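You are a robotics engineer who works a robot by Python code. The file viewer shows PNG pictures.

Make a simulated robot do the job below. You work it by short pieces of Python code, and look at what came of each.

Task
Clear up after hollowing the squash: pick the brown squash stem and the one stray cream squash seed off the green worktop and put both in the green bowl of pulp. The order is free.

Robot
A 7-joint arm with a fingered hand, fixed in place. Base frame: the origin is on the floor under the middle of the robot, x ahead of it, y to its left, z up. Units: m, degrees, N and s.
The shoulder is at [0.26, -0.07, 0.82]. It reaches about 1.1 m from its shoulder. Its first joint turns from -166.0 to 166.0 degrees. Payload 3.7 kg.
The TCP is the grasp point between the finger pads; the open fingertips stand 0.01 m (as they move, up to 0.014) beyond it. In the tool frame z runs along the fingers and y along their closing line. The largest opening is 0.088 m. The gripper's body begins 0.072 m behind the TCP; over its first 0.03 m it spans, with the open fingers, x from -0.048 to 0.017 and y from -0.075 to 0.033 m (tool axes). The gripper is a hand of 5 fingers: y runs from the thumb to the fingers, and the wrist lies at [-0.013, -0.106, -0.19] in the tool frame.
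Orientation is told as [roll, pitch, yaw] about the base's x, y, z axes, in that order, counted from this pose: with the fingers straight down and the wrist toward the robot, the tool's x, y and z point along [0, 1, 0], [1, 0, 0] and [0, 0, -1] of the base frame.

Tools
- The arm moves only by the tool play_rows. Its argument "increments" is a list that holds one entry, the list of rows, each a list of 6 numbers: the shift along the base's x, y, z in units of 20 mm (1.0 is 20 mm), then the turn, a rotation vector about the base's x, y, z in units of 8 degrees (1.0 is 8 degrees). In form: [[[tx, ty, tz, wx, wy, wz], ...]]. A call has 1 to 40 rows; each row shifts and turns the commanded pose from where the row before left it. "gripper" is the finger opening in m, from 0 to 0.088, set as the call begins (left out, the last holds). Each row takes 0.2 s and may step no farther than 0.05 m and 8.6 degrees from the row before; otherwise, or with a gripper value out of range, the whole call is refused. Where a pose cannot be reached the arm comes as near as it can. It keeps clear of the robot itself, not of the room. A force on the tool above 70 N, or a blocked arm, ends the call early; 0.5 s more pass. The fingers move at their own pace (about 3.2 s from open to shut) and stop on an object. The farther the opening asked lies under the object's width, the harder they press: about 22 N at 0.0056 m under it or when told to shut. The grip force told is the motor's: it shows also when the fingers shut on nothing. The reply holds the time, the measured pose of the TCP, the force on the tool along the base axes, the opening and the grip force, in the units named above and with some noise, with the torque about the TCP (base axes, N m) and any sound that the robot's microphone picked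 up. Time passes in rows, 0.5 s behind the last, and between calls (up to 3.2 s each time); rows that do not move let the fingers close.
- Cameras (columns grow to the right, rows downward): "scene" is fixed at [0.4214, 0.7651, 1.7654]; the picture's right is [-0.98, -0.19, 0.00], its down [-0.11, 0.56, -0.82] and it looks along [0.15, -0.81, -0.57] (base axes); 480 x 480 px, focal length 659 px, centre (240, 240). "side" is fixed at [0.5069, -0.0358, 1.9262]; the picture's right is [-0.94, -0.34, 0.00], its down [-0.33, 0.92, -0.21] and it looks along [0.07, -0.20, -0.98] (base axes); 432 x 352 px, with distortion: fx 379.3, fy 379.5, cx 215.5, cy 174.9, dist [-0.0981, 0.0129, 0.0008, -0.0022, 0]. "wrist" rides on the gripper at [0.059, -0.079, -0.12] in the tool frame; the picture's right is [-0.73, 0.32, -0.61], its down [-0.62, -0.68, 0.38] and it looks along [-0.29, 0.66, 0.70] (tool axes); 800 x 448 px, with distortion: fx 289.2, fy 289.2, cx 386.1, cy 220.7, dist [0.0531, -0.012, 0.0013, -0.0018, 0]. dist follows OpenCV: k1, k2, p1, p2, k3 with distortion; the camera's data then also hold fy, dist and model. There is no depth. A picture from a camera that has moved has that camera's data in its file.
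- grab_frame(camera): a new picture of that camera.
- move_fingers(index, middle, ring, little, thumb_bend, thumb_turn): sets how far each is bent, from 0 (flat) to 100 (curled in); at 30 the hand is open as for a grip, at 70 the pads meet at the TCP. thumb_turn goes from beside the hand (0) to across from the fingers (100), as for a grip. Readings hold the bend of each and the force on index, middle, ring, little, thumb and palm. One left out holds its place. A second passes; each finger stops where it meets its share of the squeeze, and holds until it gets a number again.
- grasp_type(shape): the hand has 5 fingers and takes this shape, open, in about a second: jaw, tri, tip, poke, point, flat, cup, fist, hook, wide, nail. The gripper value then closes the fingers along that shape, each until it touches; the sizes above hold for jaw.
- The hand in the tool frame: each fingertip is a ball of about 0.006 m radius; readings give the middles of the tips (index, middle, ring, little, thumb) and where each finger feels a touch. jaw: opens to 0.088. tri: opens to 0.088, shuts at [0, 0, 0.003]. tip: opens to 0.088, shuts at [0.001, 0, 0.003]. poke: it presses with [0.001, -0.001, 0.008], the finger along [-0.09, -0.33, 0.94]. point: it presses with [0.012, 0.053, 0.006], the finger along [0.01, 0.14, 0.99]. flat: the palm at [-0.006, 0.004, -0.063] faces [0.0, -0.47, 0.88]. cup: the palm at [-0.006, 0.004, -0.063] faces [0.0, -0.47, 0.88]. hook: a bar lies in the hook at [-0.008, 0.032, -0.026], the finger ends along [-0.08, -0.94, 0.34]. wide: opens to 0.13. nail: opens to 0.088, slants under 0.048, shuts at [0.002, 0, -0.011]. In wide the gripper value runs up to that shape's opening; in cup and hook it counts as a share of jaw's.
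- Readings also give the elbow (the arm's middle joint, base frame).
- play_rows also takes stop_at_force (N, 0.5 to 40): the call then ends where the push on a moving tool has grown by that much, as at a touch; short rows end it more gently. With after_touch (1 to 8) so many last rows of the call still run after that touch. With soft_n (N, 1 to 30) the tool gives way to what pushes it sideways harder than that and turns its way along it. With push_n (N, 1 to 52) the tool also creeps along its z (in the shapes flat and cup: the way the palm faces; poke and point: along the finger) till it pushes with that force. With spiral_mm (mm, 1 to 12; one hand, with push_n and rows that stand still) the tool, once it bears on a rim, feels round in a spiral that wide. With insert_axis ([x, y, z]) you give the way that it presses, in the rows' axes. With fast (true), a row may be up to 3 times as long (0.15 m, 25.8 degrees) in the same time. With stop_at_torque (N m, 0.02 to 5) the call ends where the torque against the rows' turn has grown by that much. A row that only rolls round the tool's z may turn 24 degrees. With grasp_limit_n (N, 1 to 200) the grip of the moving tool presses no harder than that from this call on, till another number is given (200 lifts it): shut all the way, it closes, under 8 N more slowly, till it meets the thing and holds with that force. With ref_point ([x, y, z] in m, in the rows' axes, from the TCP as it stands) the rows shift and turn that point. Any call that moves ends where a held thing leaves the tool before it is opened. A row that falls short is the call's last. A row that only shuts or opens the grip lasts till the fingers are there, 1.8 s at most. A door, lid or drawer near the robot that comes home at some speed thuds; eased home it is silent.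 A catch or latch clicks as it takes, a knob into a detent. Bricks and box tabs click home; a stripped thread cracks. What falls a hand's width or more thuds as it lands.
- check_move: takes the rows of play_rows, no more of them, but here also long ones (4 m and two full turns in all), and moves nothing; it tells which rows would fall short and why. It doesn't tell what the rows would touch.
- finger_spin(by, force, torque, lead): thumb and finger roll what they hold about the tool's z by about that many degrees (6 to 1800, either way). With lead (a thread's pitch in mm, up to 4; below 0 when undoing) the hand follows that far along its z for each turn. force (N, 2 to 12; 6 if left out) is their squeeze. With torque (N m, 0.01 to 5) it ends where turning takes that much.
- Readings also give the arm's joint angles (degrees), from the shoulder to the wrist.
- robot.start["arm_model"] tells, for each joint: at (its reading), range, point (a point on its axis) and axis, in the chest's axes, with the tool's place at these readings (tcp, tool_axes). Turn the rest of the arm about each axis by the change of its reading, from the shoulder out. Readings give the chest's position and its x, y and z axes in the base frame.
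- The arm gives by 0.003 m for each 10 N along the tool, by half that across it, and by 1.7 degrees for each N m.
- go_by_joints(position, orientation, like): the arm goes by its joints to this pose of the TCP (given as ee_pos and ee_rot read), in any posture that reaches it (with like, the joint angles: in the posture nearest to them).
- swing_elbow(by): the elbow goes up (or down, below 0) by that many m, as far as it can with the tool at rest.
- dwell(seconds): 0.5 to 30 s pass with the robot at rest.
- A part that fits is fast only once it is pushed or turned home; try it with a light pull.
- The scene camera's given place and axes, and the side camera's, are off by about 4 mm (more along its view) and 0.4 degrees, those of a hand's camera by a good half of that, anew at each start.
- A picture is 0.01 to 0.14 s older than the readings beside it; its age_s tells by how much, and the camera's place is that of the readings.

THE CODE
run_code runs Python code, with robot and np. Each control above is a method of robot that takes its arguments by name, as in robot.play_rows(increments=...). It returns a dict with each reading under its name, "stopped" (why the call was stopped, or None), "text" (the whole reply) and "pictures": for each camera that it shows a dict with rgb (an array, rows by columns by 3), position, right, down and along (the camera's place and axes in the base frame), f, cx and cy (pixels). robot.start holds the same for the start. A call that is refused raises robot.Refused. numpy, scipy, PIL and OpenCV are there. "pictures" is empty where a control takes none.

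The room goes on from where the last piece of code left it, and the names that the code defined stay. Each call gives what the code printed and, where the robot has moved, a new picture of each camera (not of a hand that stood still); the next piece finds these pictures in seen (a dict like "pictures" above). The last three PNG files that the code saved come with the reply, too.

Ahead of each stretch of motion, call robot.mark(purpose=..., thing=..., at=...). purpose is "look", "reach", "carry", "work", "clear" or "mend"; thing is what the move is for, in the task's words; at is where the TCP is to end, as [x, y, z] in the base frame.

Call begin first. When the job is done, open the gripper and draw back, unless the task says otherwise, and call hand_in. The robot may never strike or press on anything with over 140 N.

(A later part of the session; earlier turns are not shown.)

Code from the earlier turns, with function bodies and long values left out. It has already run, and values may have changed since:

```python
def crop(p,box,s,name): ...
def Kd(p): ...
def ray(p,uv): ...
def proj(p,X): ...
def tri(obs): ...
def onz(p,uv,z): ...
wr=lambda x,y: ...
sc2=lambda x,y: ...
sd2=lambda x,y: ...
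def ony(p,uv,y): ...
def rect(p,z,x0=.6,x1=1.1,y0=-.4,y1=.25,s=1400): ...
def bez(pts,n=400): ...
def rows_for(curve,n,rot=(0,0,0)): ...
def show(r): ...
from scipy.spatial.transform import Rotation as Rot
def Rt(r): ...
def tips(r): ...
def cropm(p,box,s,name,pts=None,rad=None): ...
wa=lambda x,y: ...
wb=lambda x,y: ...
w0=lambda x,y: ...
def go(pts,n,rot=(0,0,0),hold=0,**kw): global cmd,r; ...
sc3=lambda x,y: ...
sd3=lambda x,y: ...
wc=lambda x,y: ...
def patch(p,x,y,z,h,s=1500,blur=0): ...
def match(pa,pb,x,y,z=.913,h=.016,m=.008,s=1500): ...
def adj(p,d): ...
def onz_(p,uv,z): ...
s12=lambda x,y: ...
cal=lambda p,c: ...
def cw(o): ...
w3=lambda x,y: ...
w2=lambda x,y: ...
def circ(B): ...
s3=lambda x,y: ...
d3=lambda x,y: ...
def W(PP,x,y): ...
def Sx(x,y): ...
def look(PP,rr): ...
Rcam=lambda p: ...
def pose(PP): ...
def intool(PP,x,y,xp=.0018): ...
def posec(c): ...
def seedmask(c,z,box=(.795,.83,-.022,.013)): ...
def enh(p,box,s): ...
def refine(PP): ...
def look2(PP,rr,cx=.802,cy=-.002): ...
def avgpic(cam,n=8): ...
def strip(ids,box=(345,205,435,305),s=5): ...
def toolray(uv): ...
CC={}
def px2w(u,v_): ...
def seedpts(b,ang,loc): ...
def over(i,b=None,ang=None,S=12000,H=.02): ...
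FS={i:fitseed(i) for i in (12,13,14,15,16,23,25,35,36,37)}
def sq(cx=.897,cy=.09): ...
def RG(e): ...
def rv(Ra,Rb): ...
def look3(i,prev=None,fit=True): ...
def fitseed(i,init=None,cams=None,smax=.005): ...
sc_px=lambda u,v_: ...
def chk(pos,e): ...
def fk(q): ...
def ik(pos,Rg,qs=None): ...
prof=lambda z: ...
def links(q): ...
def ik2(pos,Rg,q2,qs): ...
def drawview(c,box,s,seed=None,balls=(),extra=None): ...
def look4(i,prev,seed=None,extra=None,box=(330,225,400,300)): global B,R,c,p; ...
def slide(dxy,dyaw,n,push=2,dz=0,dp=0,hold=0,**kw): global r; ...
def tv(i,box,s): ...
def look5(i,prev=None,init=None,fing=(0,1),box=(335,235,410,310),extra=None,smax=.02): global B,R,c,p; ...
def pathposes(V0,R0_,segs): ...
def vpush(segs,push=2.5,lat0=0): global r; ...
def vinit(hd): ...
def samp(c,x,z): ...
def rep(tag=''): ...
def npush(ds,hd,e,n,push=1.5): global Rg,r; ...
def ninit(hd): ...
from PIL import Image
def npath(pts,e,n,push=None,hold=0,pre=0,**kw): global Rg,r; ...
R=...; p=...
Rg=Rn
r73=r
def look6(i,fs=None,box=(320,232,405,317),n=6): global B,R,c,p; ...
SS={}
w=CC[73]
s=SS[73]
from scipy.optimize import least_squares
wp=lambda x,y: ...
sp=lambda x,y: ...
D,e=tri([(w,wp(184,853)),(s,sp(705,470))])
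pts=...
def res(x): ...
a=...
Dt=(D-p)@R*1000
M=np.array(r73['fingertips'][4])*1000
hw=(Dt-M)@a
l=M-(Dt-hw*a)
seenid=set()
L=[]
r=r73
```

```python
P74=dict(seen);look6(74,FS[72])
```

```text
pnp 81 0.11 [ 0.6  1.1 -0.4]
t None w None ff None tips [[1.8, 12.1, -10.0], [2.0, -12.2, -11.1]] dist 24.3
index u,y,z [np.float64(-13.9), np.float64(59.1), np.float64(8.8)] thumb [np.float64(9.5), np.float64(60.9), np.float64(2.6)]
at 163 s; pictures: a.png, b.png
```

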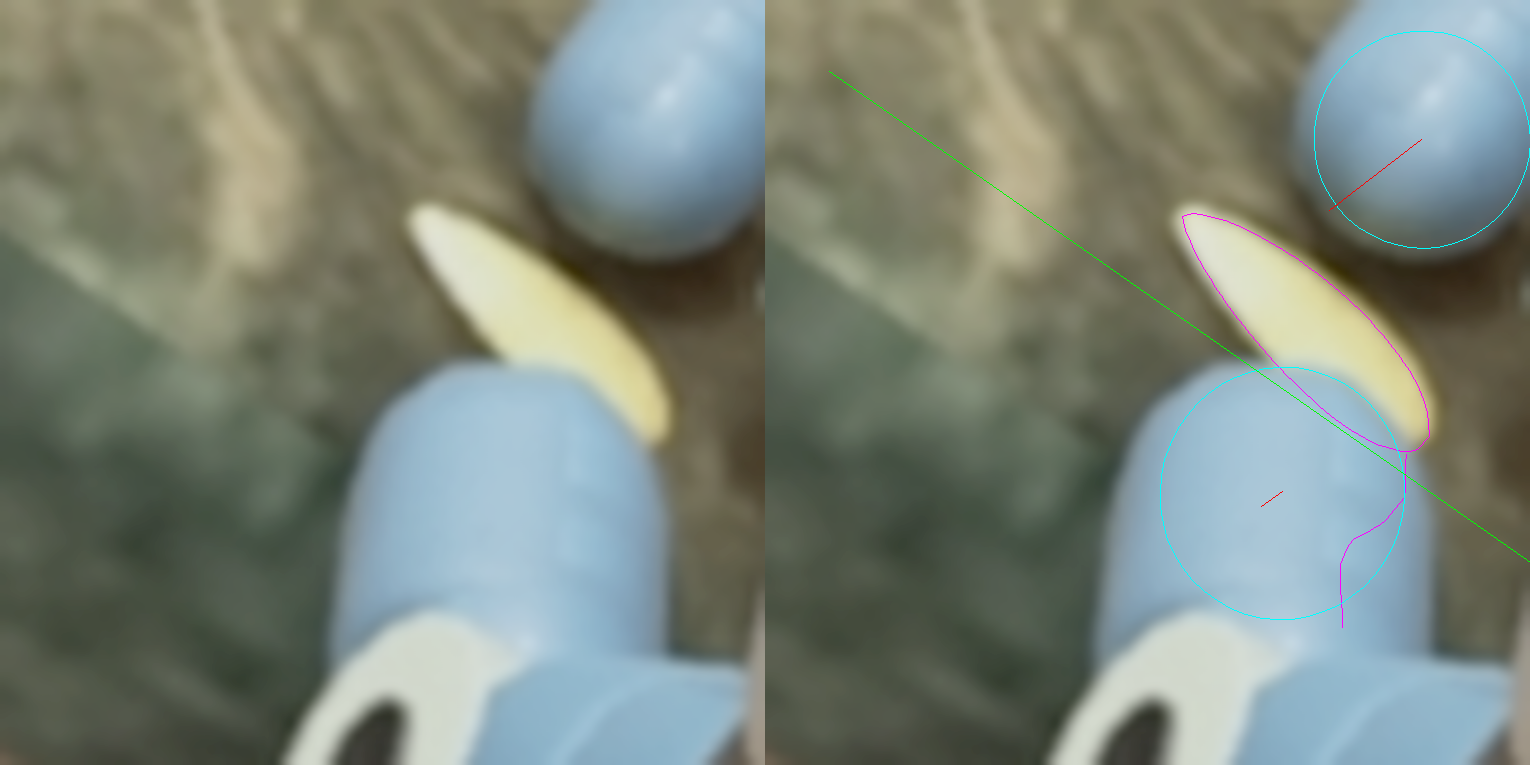

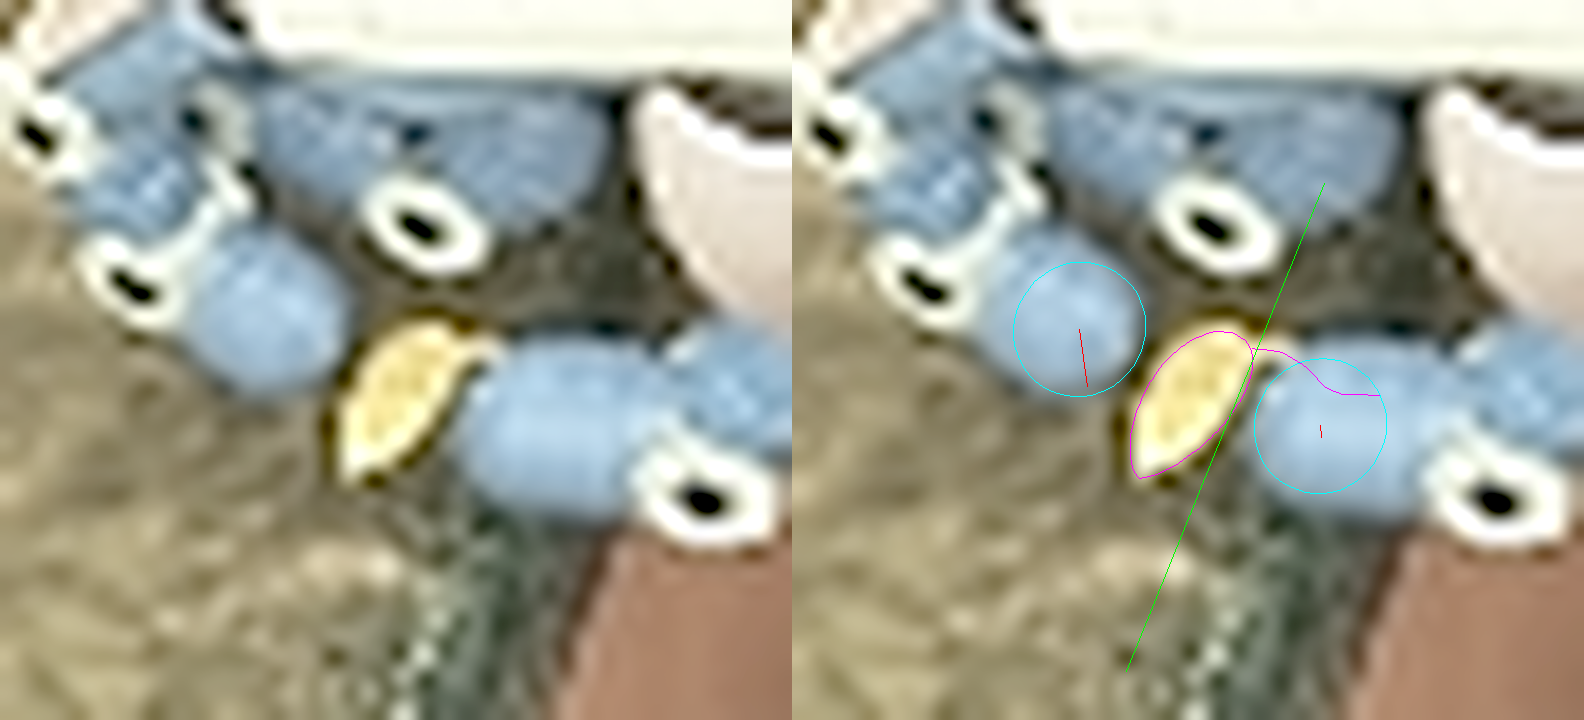

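```python
npath([(0,-1.2,-.6)],[0,-19,-4],3,push=1.5,grasp_limit_n=3);r75=r;show(r)
```

```text
163.8 None [0.7318, 0.0567, 0.9026] [0.0, -18.7, -3.7] F [0.1, 0.3, 0.0] ff [0.0, 0.0, 0.1, 0.0, 0.0, 0.1] nail [ 7.382e+02  5.830e+01 -7.000e-01]
t: 163.8
ee_pos: [0.7318, 0.0567, 0.9026]
ee_rot: [0.0, -18.7, -3.7]
ft_force: [0.1, 0.3, 0.0]
ft_torque: [-0.05, -0.05, -0.04]
width: 0.0118
finger_force: 0.1
shape: nail
bend: [73.0, 93.0, 95.0, 96.0, 50.0, 100.0]
finger forces: [0.0, 0.0, 0.1, 0.0, 0.0, 0.1]
fingertips: [[0.0018, 0.0121, -0.01], [-0.0067, -0.0025, -0.0391], [-0.0207, -0.0059, -0.0474], [-0.0307, -0.0072, -0.0524], [0.002, -0.0122, -0.0111]]
joint angles: [57.1, -20.3, 67.0, 136.8, -18.1, -2.6, 40.1]
elbow: [0.2166, 0.0742, 1.2615]
joints allow a turn about the tool's z of: [210.0, -20.0]
chest position: [0.2615, 0.0009, 0.819]
chest axes: [[1.0, 0.0, -0.0008], [0.0, 1.0, -0.0001], [0.0008, 0.0001, 1.0]]
at 164 s; pictures: scene, wrist, side
```

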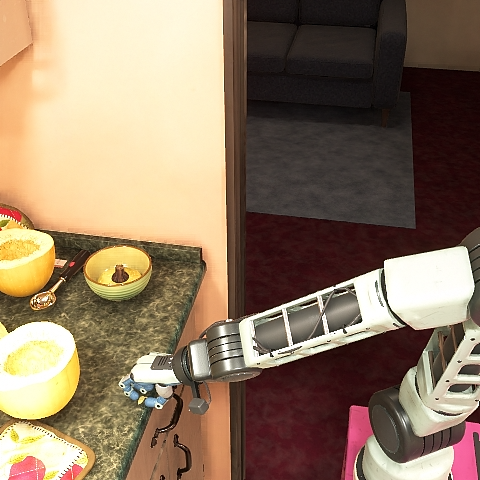

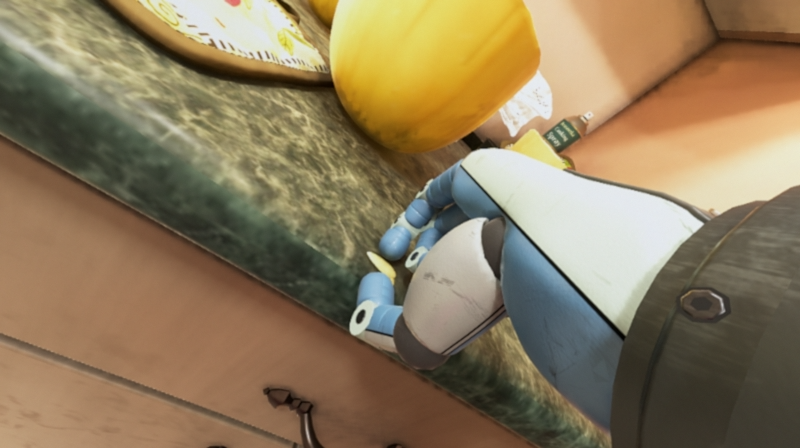

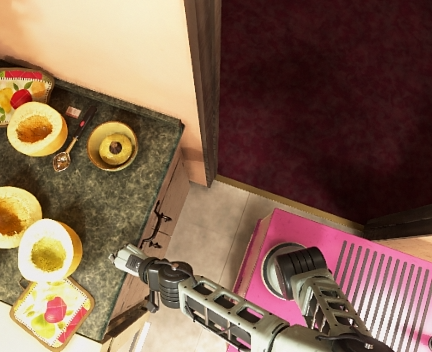

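```python
P75=dict(seen);look6(75,FS[72])
```

```text
pnp 77 0.1 [ 0.7 -0.1  0.6]
t None w None ff None tips [[1.8, 12.1, -10.0], [2.0, -12.2, -11.1]] dist 24.3
index u,y,z [np.float64(-14.0), np.float64(57.8), np.float64(7.0)] thumb [np.float64(9.3), np.float64(59.6), np.float64(0.3)]
at 164 s; pictures: a.png, b.png
```

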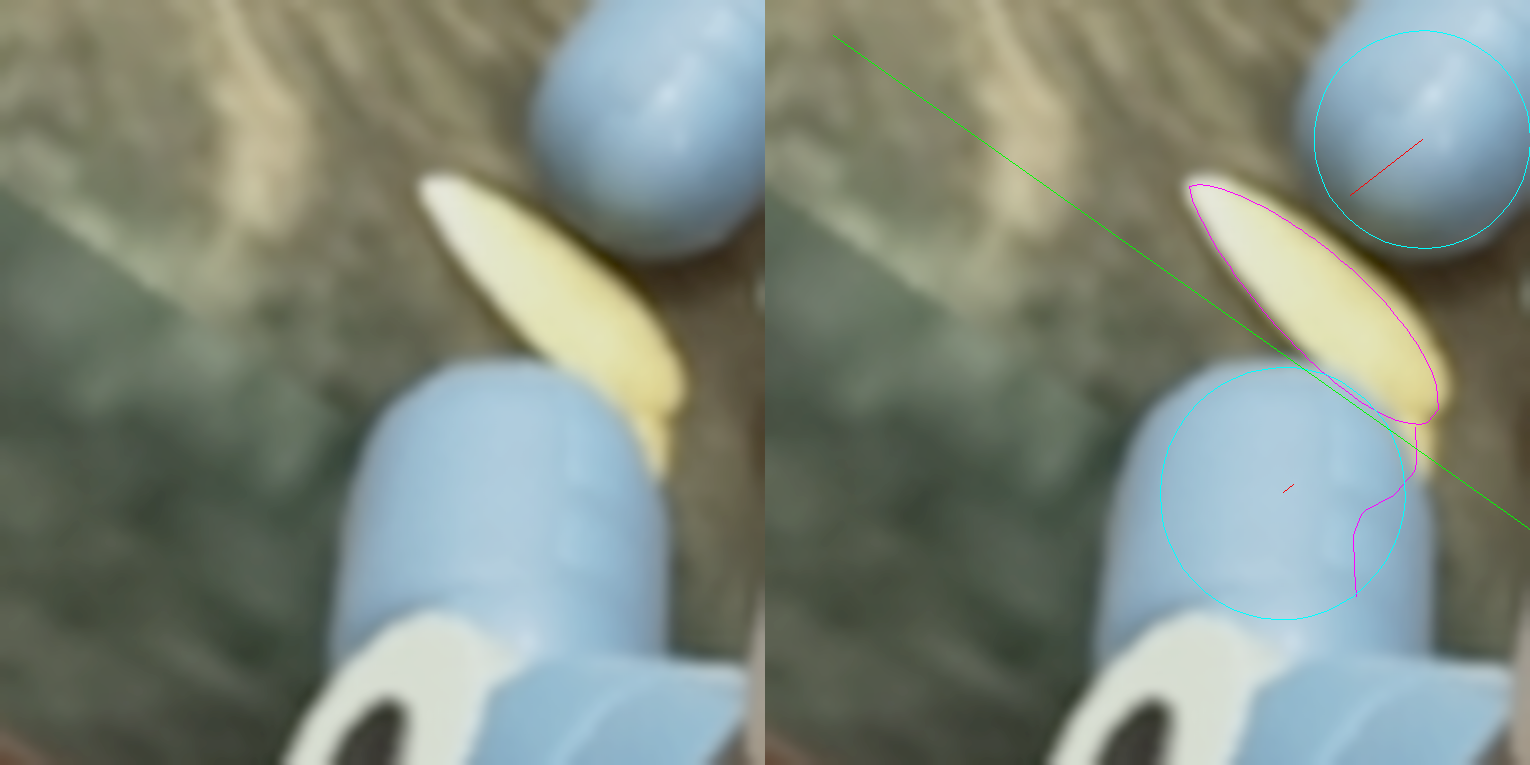

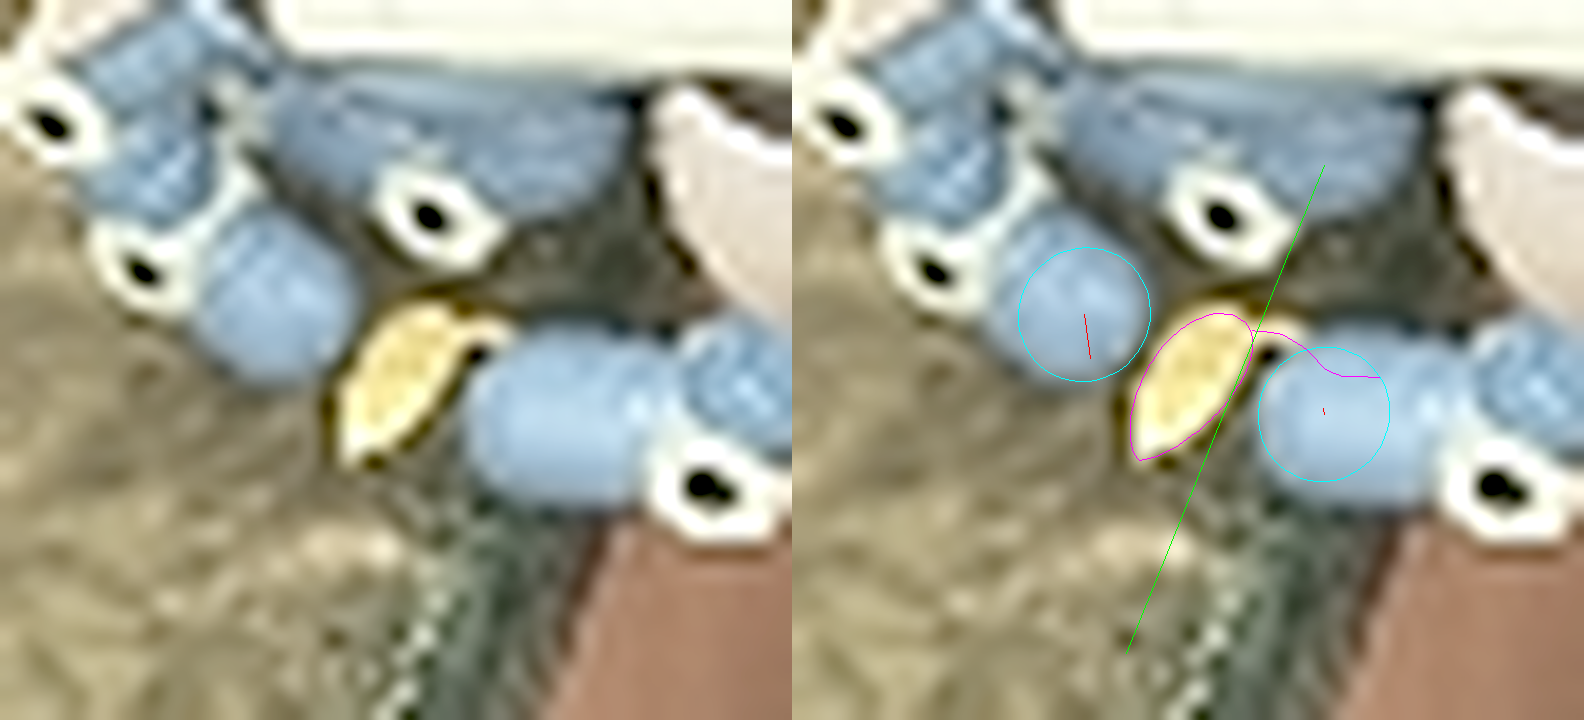

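```python
npath([(-1.0,0,1.2)],[0,-27,-4],8,push=1.5,hold=2,gripper=.004);r76=r;show(r)
```

```text
166.0 None [0.7321, 0.0563, 0.9023] [-0.1, -26.5, -3.8] F [-0.3, 0.2, 2.4] ff [2.3, 0.1, 0.0, 0.0, 0.8, 0.1] nail [ 7.376e+02  5.790e+01 -2.000e-01]
t: 166.0
ee_pos: [0.7321, 0.0563, 0.9023]
ee_rot: [-0.1, -26.5, -3.8]
ft_force: [-0.3, 0.2, 2.4]
mean force: [-0.08, 0.48, 1.76]
ft_torque: [0.05, -0.01, -0.03]
width: 0.0057
finger_force: 3.0
shape: nail
bend: [75.0, 97.0, 98.0, 99.0, 51.0, 100.0]
finger forces: [2.3, 0.1, 0.0, 0.0, 0.8, 0.1]
fingertips: [[0.0031, 0.0078, -0.0117], [-0.0068, -0.0034, -0.0439], [-0.0215, -0.0047, -0.0509], [-0.03, -0.0058, -0.0554], [0.0025, -0.0069, -0.0132]]
touch: [[0.0063, 0.003, -0.0059], -, -, -, [-0.0008, -0.0024, -0.0079]]
joint angles: [62.4, -27.0, 70.1, 140.7, -14.8, -13.8, 40.9]
elbow: [0.2041, 0.1229, 1.2427]
joints allow a turn about the tool's z of: [220.0, -150.0]
chest position: [0.2614, 0.0009, 0.8191]
chest axes: [[1.0, 0.0, -0.0008], [0.0, 1.0, -0.0002], [0.0008, 0.0002, 1.0]]
at 166 s; pictures: scene, wrist, side
```

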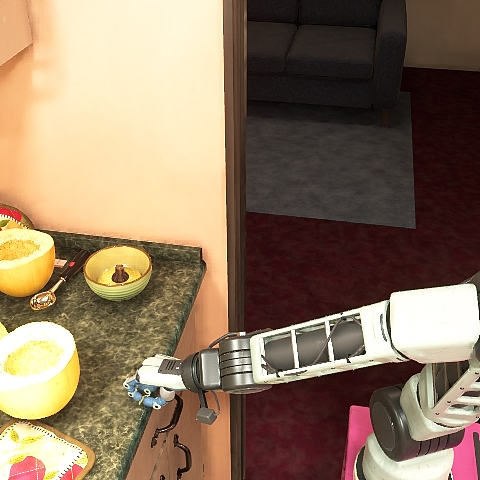

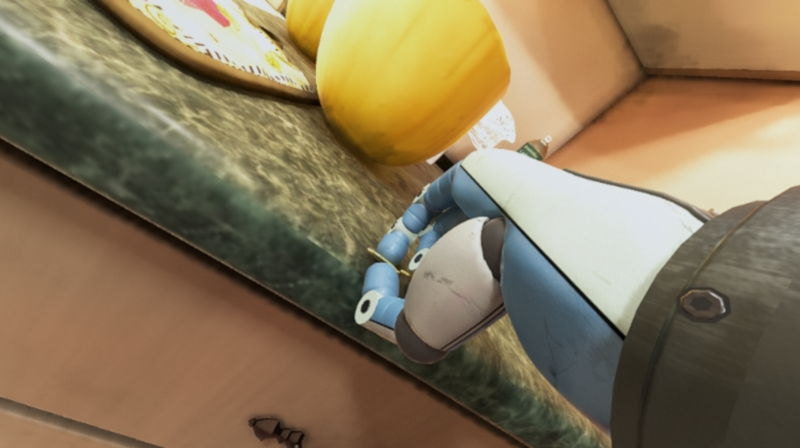

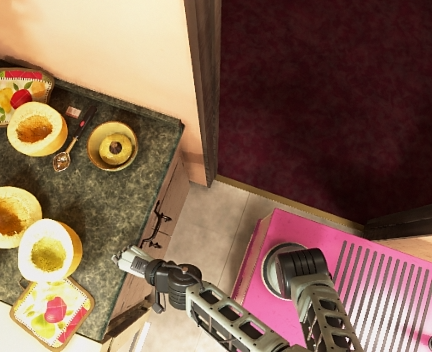

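```python
P76=dict(seen);look6(76,FS[72])
```

```text
pnp 73 0.12 [0.4 0.2 0.6]
t None w None ff None tips [[3.1, 7.8, -11.7], [2.5, -6.9, -13.2]] dist 14.8
index u,y,z [np.float64(-7.7), np.float64(59.4), np.float64(7.3)] thumb [np.float64(6.2), np.float64(59.8), np.float64(2.1)]
at 166 s; pictures: a.png, b.png
```

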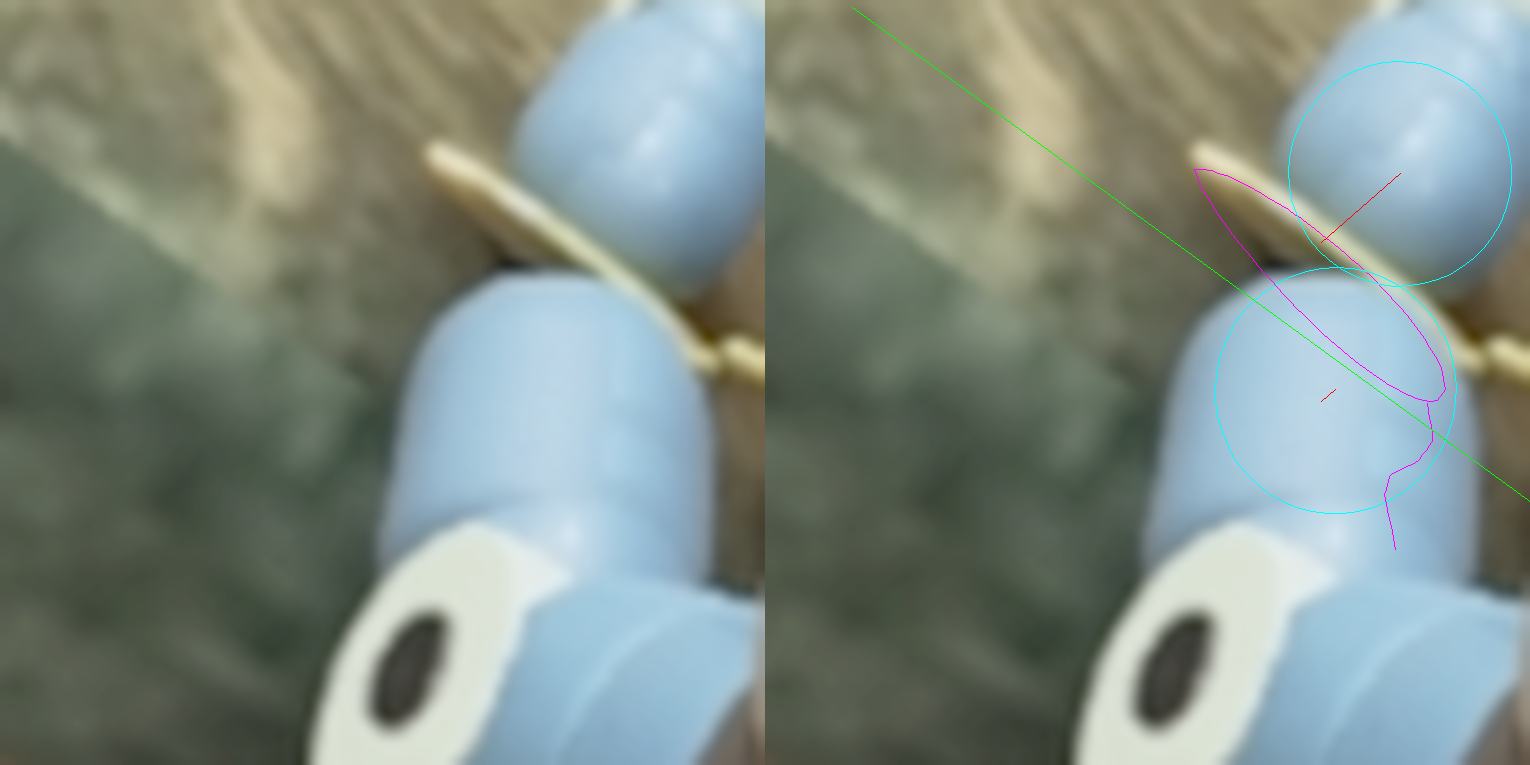

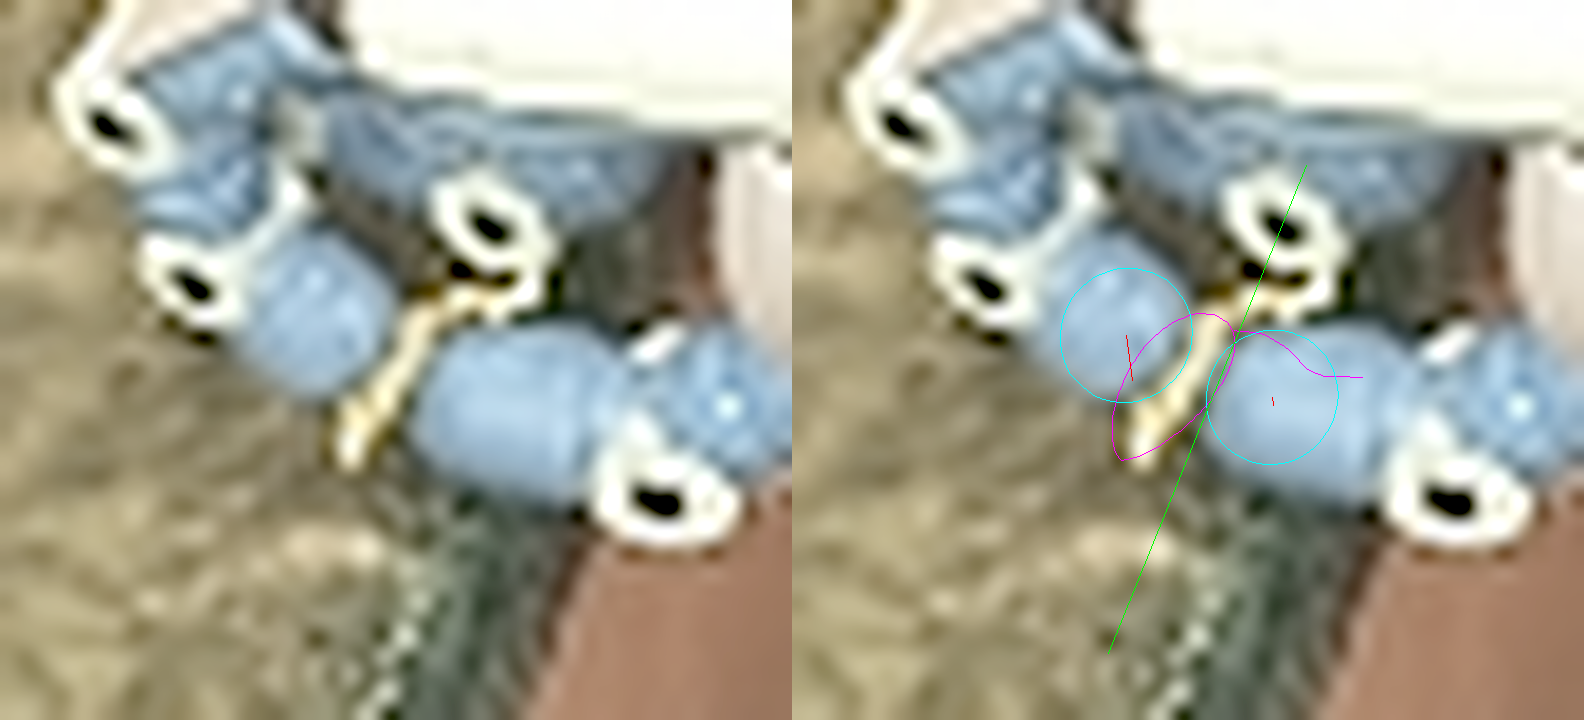

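```python
NT=np.array([.003,.0035,-.0058])
npath([(0,0,.5)],[0,-14,-4],6,push=1.2,hold=3,gripper=0.0,grasp_limit_n=4);r77=r;show(r)
```

```text
168.0 None [0.7315, 0.0569, 0.904] [-0.3, -13.8, -3.8] F [-1.6, -0.1, 0.5] ff [1.9, 0.1, 0.0, 0.0, 3.5, 0.0] nail [733.7  59.8   0.8]
t: 168.0
ee_pos: [0.7315, 0.0569, 0.904]
ee_rot: [-0.3, -13.8, -3.8]
ft_force: [-1.6, -0.1, 0.5]
mean force: [-1.86, 0.01, 1.74]
ft_torque: [0.0, 0.02, 0.02]
width: 0.0018
finger_force: 4.1
shape: nail
bend: [75.0, 98.0, 100.0, 100.0, 53.0, 100.0]
finger forces: [1.9, 0.1, 0.0, 0.0, 3.5, 0.0]
fingertips: [[0.0033, 0.0063, -0.0109], [-0.0067, -0.0026, -0.0459], [-0.0213, -0.0062, -0.0522], [-0.0309, -0.0064, -0.0576], [0.0015, -0.0071, -0.0124]]
touch: [[0.003, 0.0011, -0.0079], -, -, -, [0.0002, -0.002, -0.0063]]
joint angles: [53.3, -16.5, 64.6, 134.2, -18.6, 4.6, 38.7]
elbow: [0.2224, 0.0443, 1.2706]
joints allow a turn about the tool's z of: [210.0, -10.0]
chest position: [0.2614, 0.0008, 0.8191]
chest axes: [[1.0, 0.0, -0.0007], [0.0, 1.0, 0.0], [0.0007, 0.0, 1.0]]
at 168 s; pictures: scene, wrist, side
```

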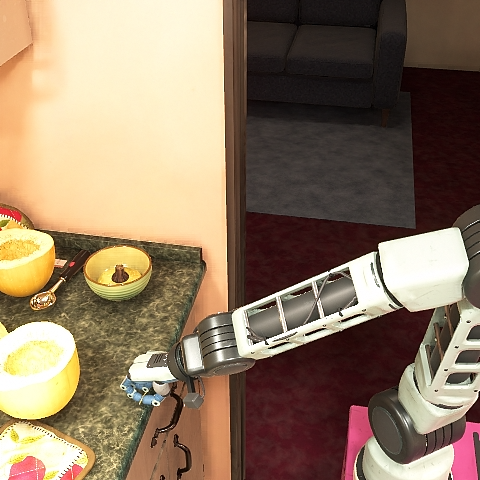

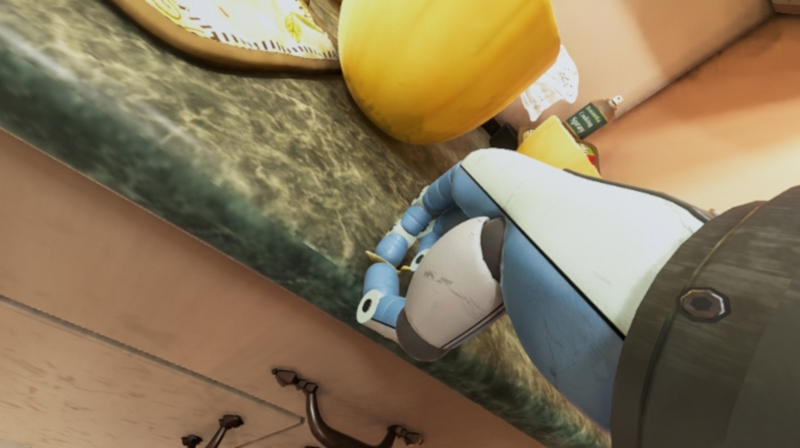

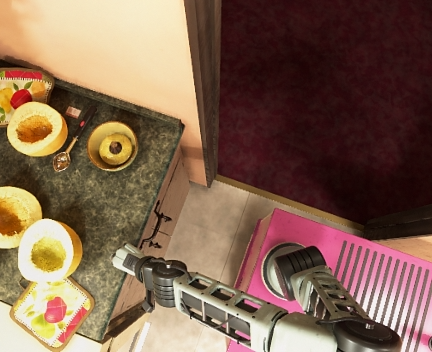

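```python
P77=dict(seen);look6(77,None)
```

```text
pnp 84 0.11 [-0.8 -0.3  0.2]
t None w None ff None tips [[3.3, 6.3, -10.9], [1.5, -7.1, -12.4]] dist 13.6
index u,y,z [np.float64(-7.6), np.float64(59.7), np.float64(6.7)] thumb [np.float64(5.8), np.float64(58.8), np.float64(5.0)]
at 168 s; pictures: a.png, b.png
```

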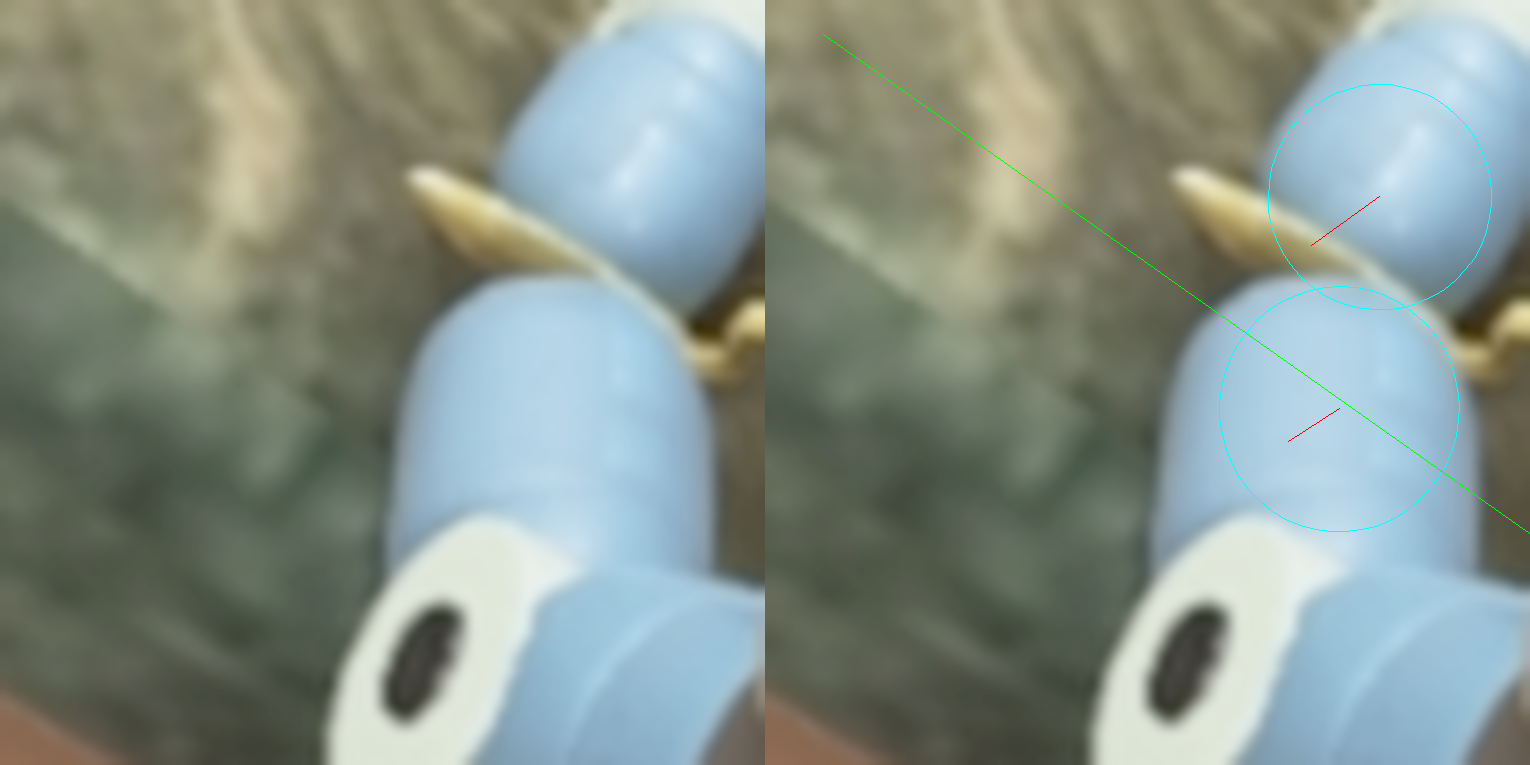

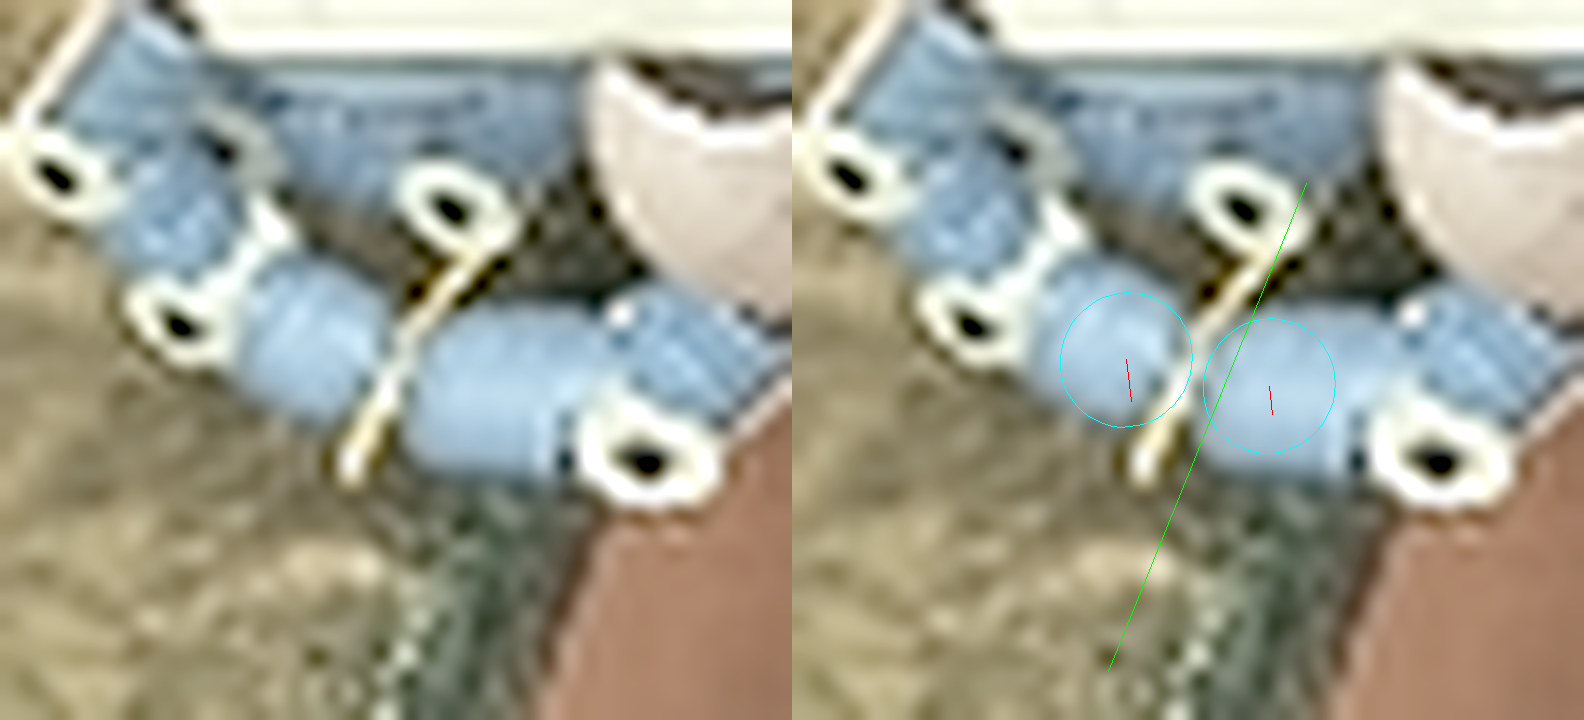

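```python
robot.mark(purpose='carry',thing='squash seed',at=[0.855,-0.185,0.965])
npath([(-1.2,0,2),(-1,0,6),(14,-5,7)],[0,-14,-4],8);r78=r;show(r)
```

```text
170.0 None [0.7445, 0.0498, 0.9107] [-0.3, -13.8, -3.7] F [0.0, 0.2, -0.2] ff [1.9, 0.0, 0.0, 0.1, 2.0, 0.0] nail [746.7  52.7   7.5]
t: 170.0
ee_pos: [0.7445, 0.0498, 0.9107]
ee_rot: [-0.3, -13.8, -3.7]
ft_force: [0.0, 0.2, -0.2]
ft_torque: [0.01, -0.02, -0.01]
width: 0.0007
finger_force: 3.9
shape: nail
bend: [75.0, 98.0, 100.0, 100.0, 54.0, 100.0]
finger forces: [1.9, 0.0, 0.0, 0.1, 2.0, 0.0]
fingertips: [[0.0033, 0.0063, -0.0109], [-0.0067, -0.0026, -0.0459], [-0.0213, -0.0062, -0.0522], [-0.0309, -0.0064, -0.0576], [0.0027, -0.0054, -0.0117]]
touch: [[0.0022, 0.0007, -0.0109], -, -, -, [0.0021, -0.0015, -0.011]]
joint angles: [55.5, -14.9, 65.9, 132.2, -19.3, 5.3, 38.0]
elbow: [0.2329, 0.0377, 1.2744]
joints allow a turn about the tool's z of: [210.0, -10.0]
chest position: [0.2615, 0.0008, 0.819]
chest axes: [[1.0, 0.0, -0.0009], [0.0, 1.0, 0.0], [0.0009, 0.0, 1.0]]
at 170 s; pictures: scene, wrist, side
```

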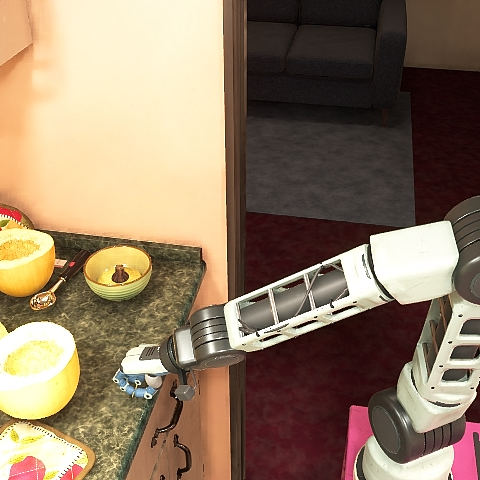

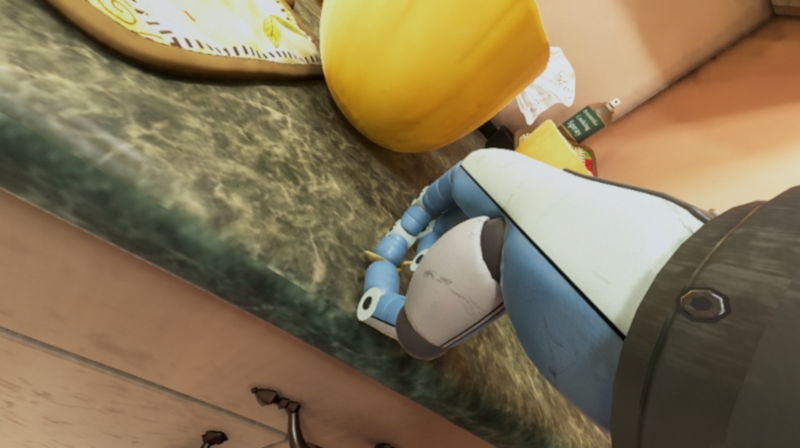

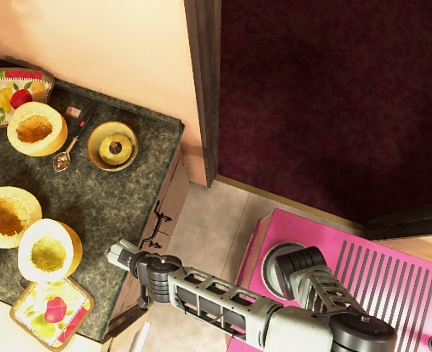

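```python
P78=dict(seen);look6(78,None)
```

```text
pnp 91 0.14 [0.7 0.5 0.6]
t None w None ff None tips [[3.3, 6.3, -10.9], [2.7, -5.4, -11.7]] dist 11.7
index u,y,z [np.float64(-22.2), np.float64(53.4), np.float64(13.8)] thumb [np.float64(-10.6), np.float64(53.5), np.float64(11.8)]
at 170 s; pictures: a.png, b.png
```

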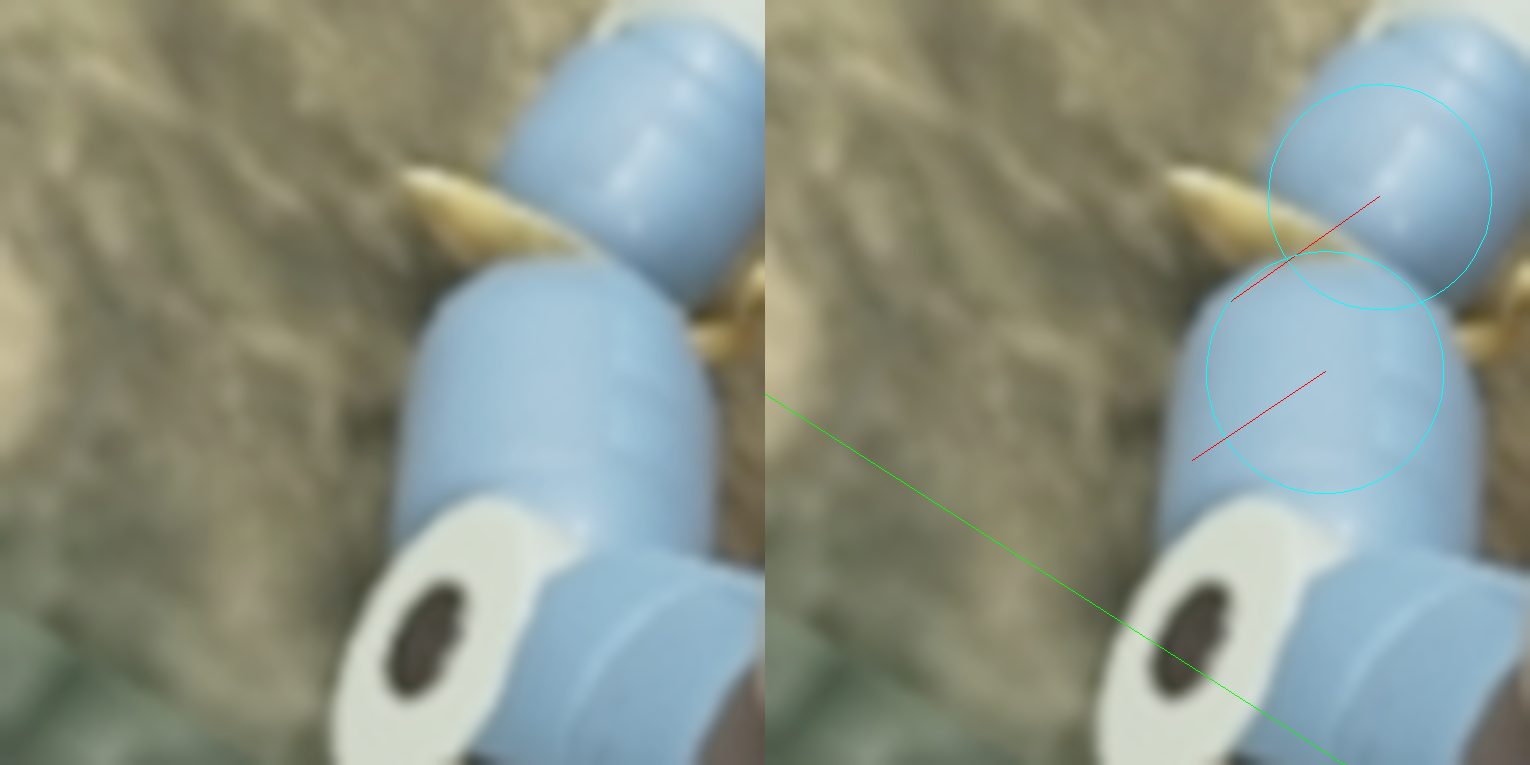

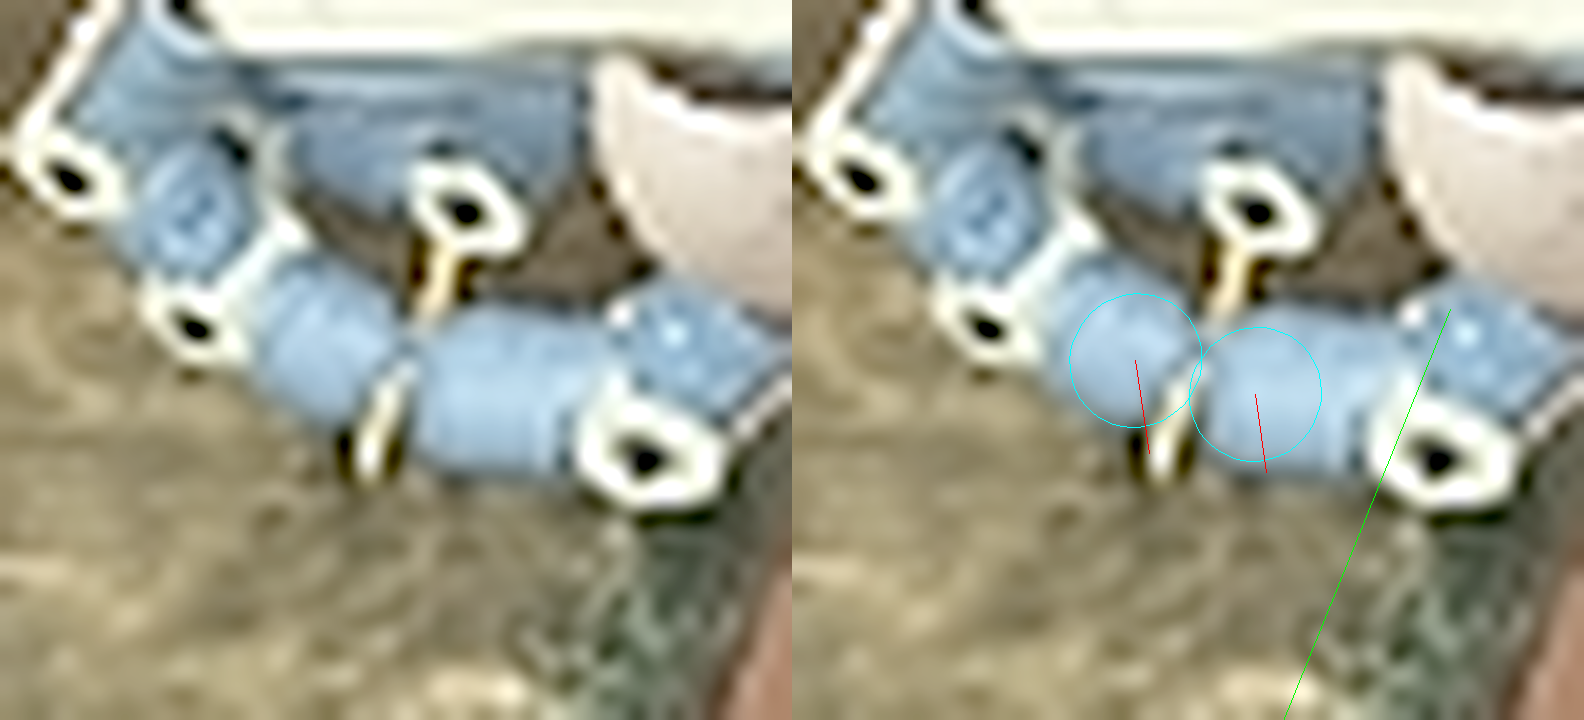

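```python
w=CC[73];s=SS[73];p73,R73=posec(w)
for nm,a_,b_ in (('mid DIP',wp(557,428),sp(412,217)),):
    D,e=tri([(w,a_),(s,b_)]);print(nm,e,((D-p73)@R73*1000).round(1))
# spheres of the hand (tool frame, mm)
H=np.array([[3,6,-11,8],[3,-5,-12,8],[3,0,-9,10],[3,22,-16,8],[4,36,-34,9],[6,25,-70,12],[0,-24,-17,10],[3,-35,-42,13],[5,-35,-70,18],
 [-8,8,-32,9],[-9,28,-34,9],[-22,6,-36,9],[-23,26,-36,9],[-33,4,-42,9],[-38,22,-44,9],[-40,10,-70,12]])/1000
Rn=RG([-8,0,-4]);tgt=np.array([.856,-.1905,.9525])
pts=[[.765,0,.99],[.80,-.10,1.02],[.856,-.1905,1.04],tgt]
cmd=np.array(r78['ee_pos']);rows=rows_for(bez([cmd]+[np.array(q) for q in pts]),20,rv(Rg,Rn))
X=cmd.copy();Rr=Rg.copy();C=np.array([.8603,-.210])
for row in rows:
    X=X+np.array(row[:3])*.02;Rr=Rot.from_rotvec(np.array(row[3:])*8,degrees=True).as_matrix()@Rr
    T=Rr if Rr[2,2]<0 else Rr@np.array([[0,1,0],[1,0,0],[0,0,-1.]])
    Q=H[:,:3]@T.T+X;rad=np.linalg.norm(Q[:,:2]-C,axis=1)
    wall=min((np.hypot(rad-rr,Q[:,2]-zz)-H[:,3]-.003).min() for rr,zz in ((.065,.973),(.063,.963),(.059,.953),(.053,.943)))
    st=(np.hypot(np.clip(np.linalg.norm(Q[:,:2]-[.861,-.215],axis=1)-.014,0,None),np.clip(Q[:,2]-.969,0,None))-H[:,3]).min()
    sq=(np.linalg.norm(Q[:,:2]-[.897,.09],axis=1)-.076-H[:,3]).min()
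    print(X.round(3),'bowl',round(wall*1000),'stem',round(st*1000),'squash',round(sq*1000))
print(robot.check_move(increments=[rows])['text'])
sd=cal(avgpic('side',4)[0],'side');sc=SS[78];th=np.linspace(0,2*np.pi,40);ring=lambda c_,r_,z:np.c_[c_[0]+r_*np.cos(th),c_[1]+r_*np.sin(th),0*th+z]
ex=[ring(C,.067,.976),ring([.861,-.215],.011,.969),ring([.856,-.1865],.004,.943)];o=[]
for cc in (sd,sc):
    u=proj(cc,[.86,-.21,.955])[0].round().astype(int);o.append(drawview(cc,(u[0]-40,u[1]-40,u[0]+40,u[1]+40),8,None,[],ex))
Image.fromarray(np.hstack(o)).save('a.png')
```

```text
mid DIP [0.0003, 0.0003] [ -2.5   3.4 -25.6]
[0.745 0.049 0.912] bowl 168 stem 227 squash 46
[0.746 0.045 0.917] bowl 164 stem 223 squash 46
[0.749 0.04  0.925] bowl 158 stem 217 squash 45
[0.752 0.031 0.935] bowl 149 stem 208 squash 45
[0.756 0.02  0.947] bowl 139 stem 197 squash 46
[0.762 0.006 0.959] bowl 126 stem 184 squash 48
[ 0.769 -0.012  0.971] bowl 112 stem 169 squash 54
[ 0.777 -0.031  0.983] bowl 99 stem 153 squash 63
[ 0.786 -0.052  0.993] bowl 87 stem 137 squash 75
[ 0.796 -0.075  1.001] bowl 77 stem 121 squash 88
[ 0.807 -0.098  1.007] bowl 63 stem 107 squash 103
[ 0.818 -0.12   1.011] bowl 47 stem 94 squash 120
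[ 0.829 -0.141  1.01 ] bowl 35 stem 76 squash 137
[ 0.839 -0.161  1.006] bowl 29 stem 56 squash 153
[ 0.847 -0.175  0.996] bowl 27 stem 38 squash 166
[ 0.853 -0.185  0.983] bowl 21 stem 21 squash 174
[ 0.855 -0.189  0.97 ] bowl 17 stem 10 squash 178
[ 0.856 -0.19   0.961] bowl 15 stem 5 squash 179
[ 0.856 -0.19   0.955] bowl 12 stem 5 squash 179
[ 0.856 -0.19   0.952] bowl 10 stem 5 squash 179
every row is in reach
fingertips at the last pose, as now bent (base frame): [[0.862, -0.185, 0.963], [0.853, -0.19, 0.999], [0.85, -0.203, 1.007], [0.849, -0.212, 1.013], [0.85, -0.185, 0.964]]
at 170 s; pictures: scene, wrist, side, a.png
```

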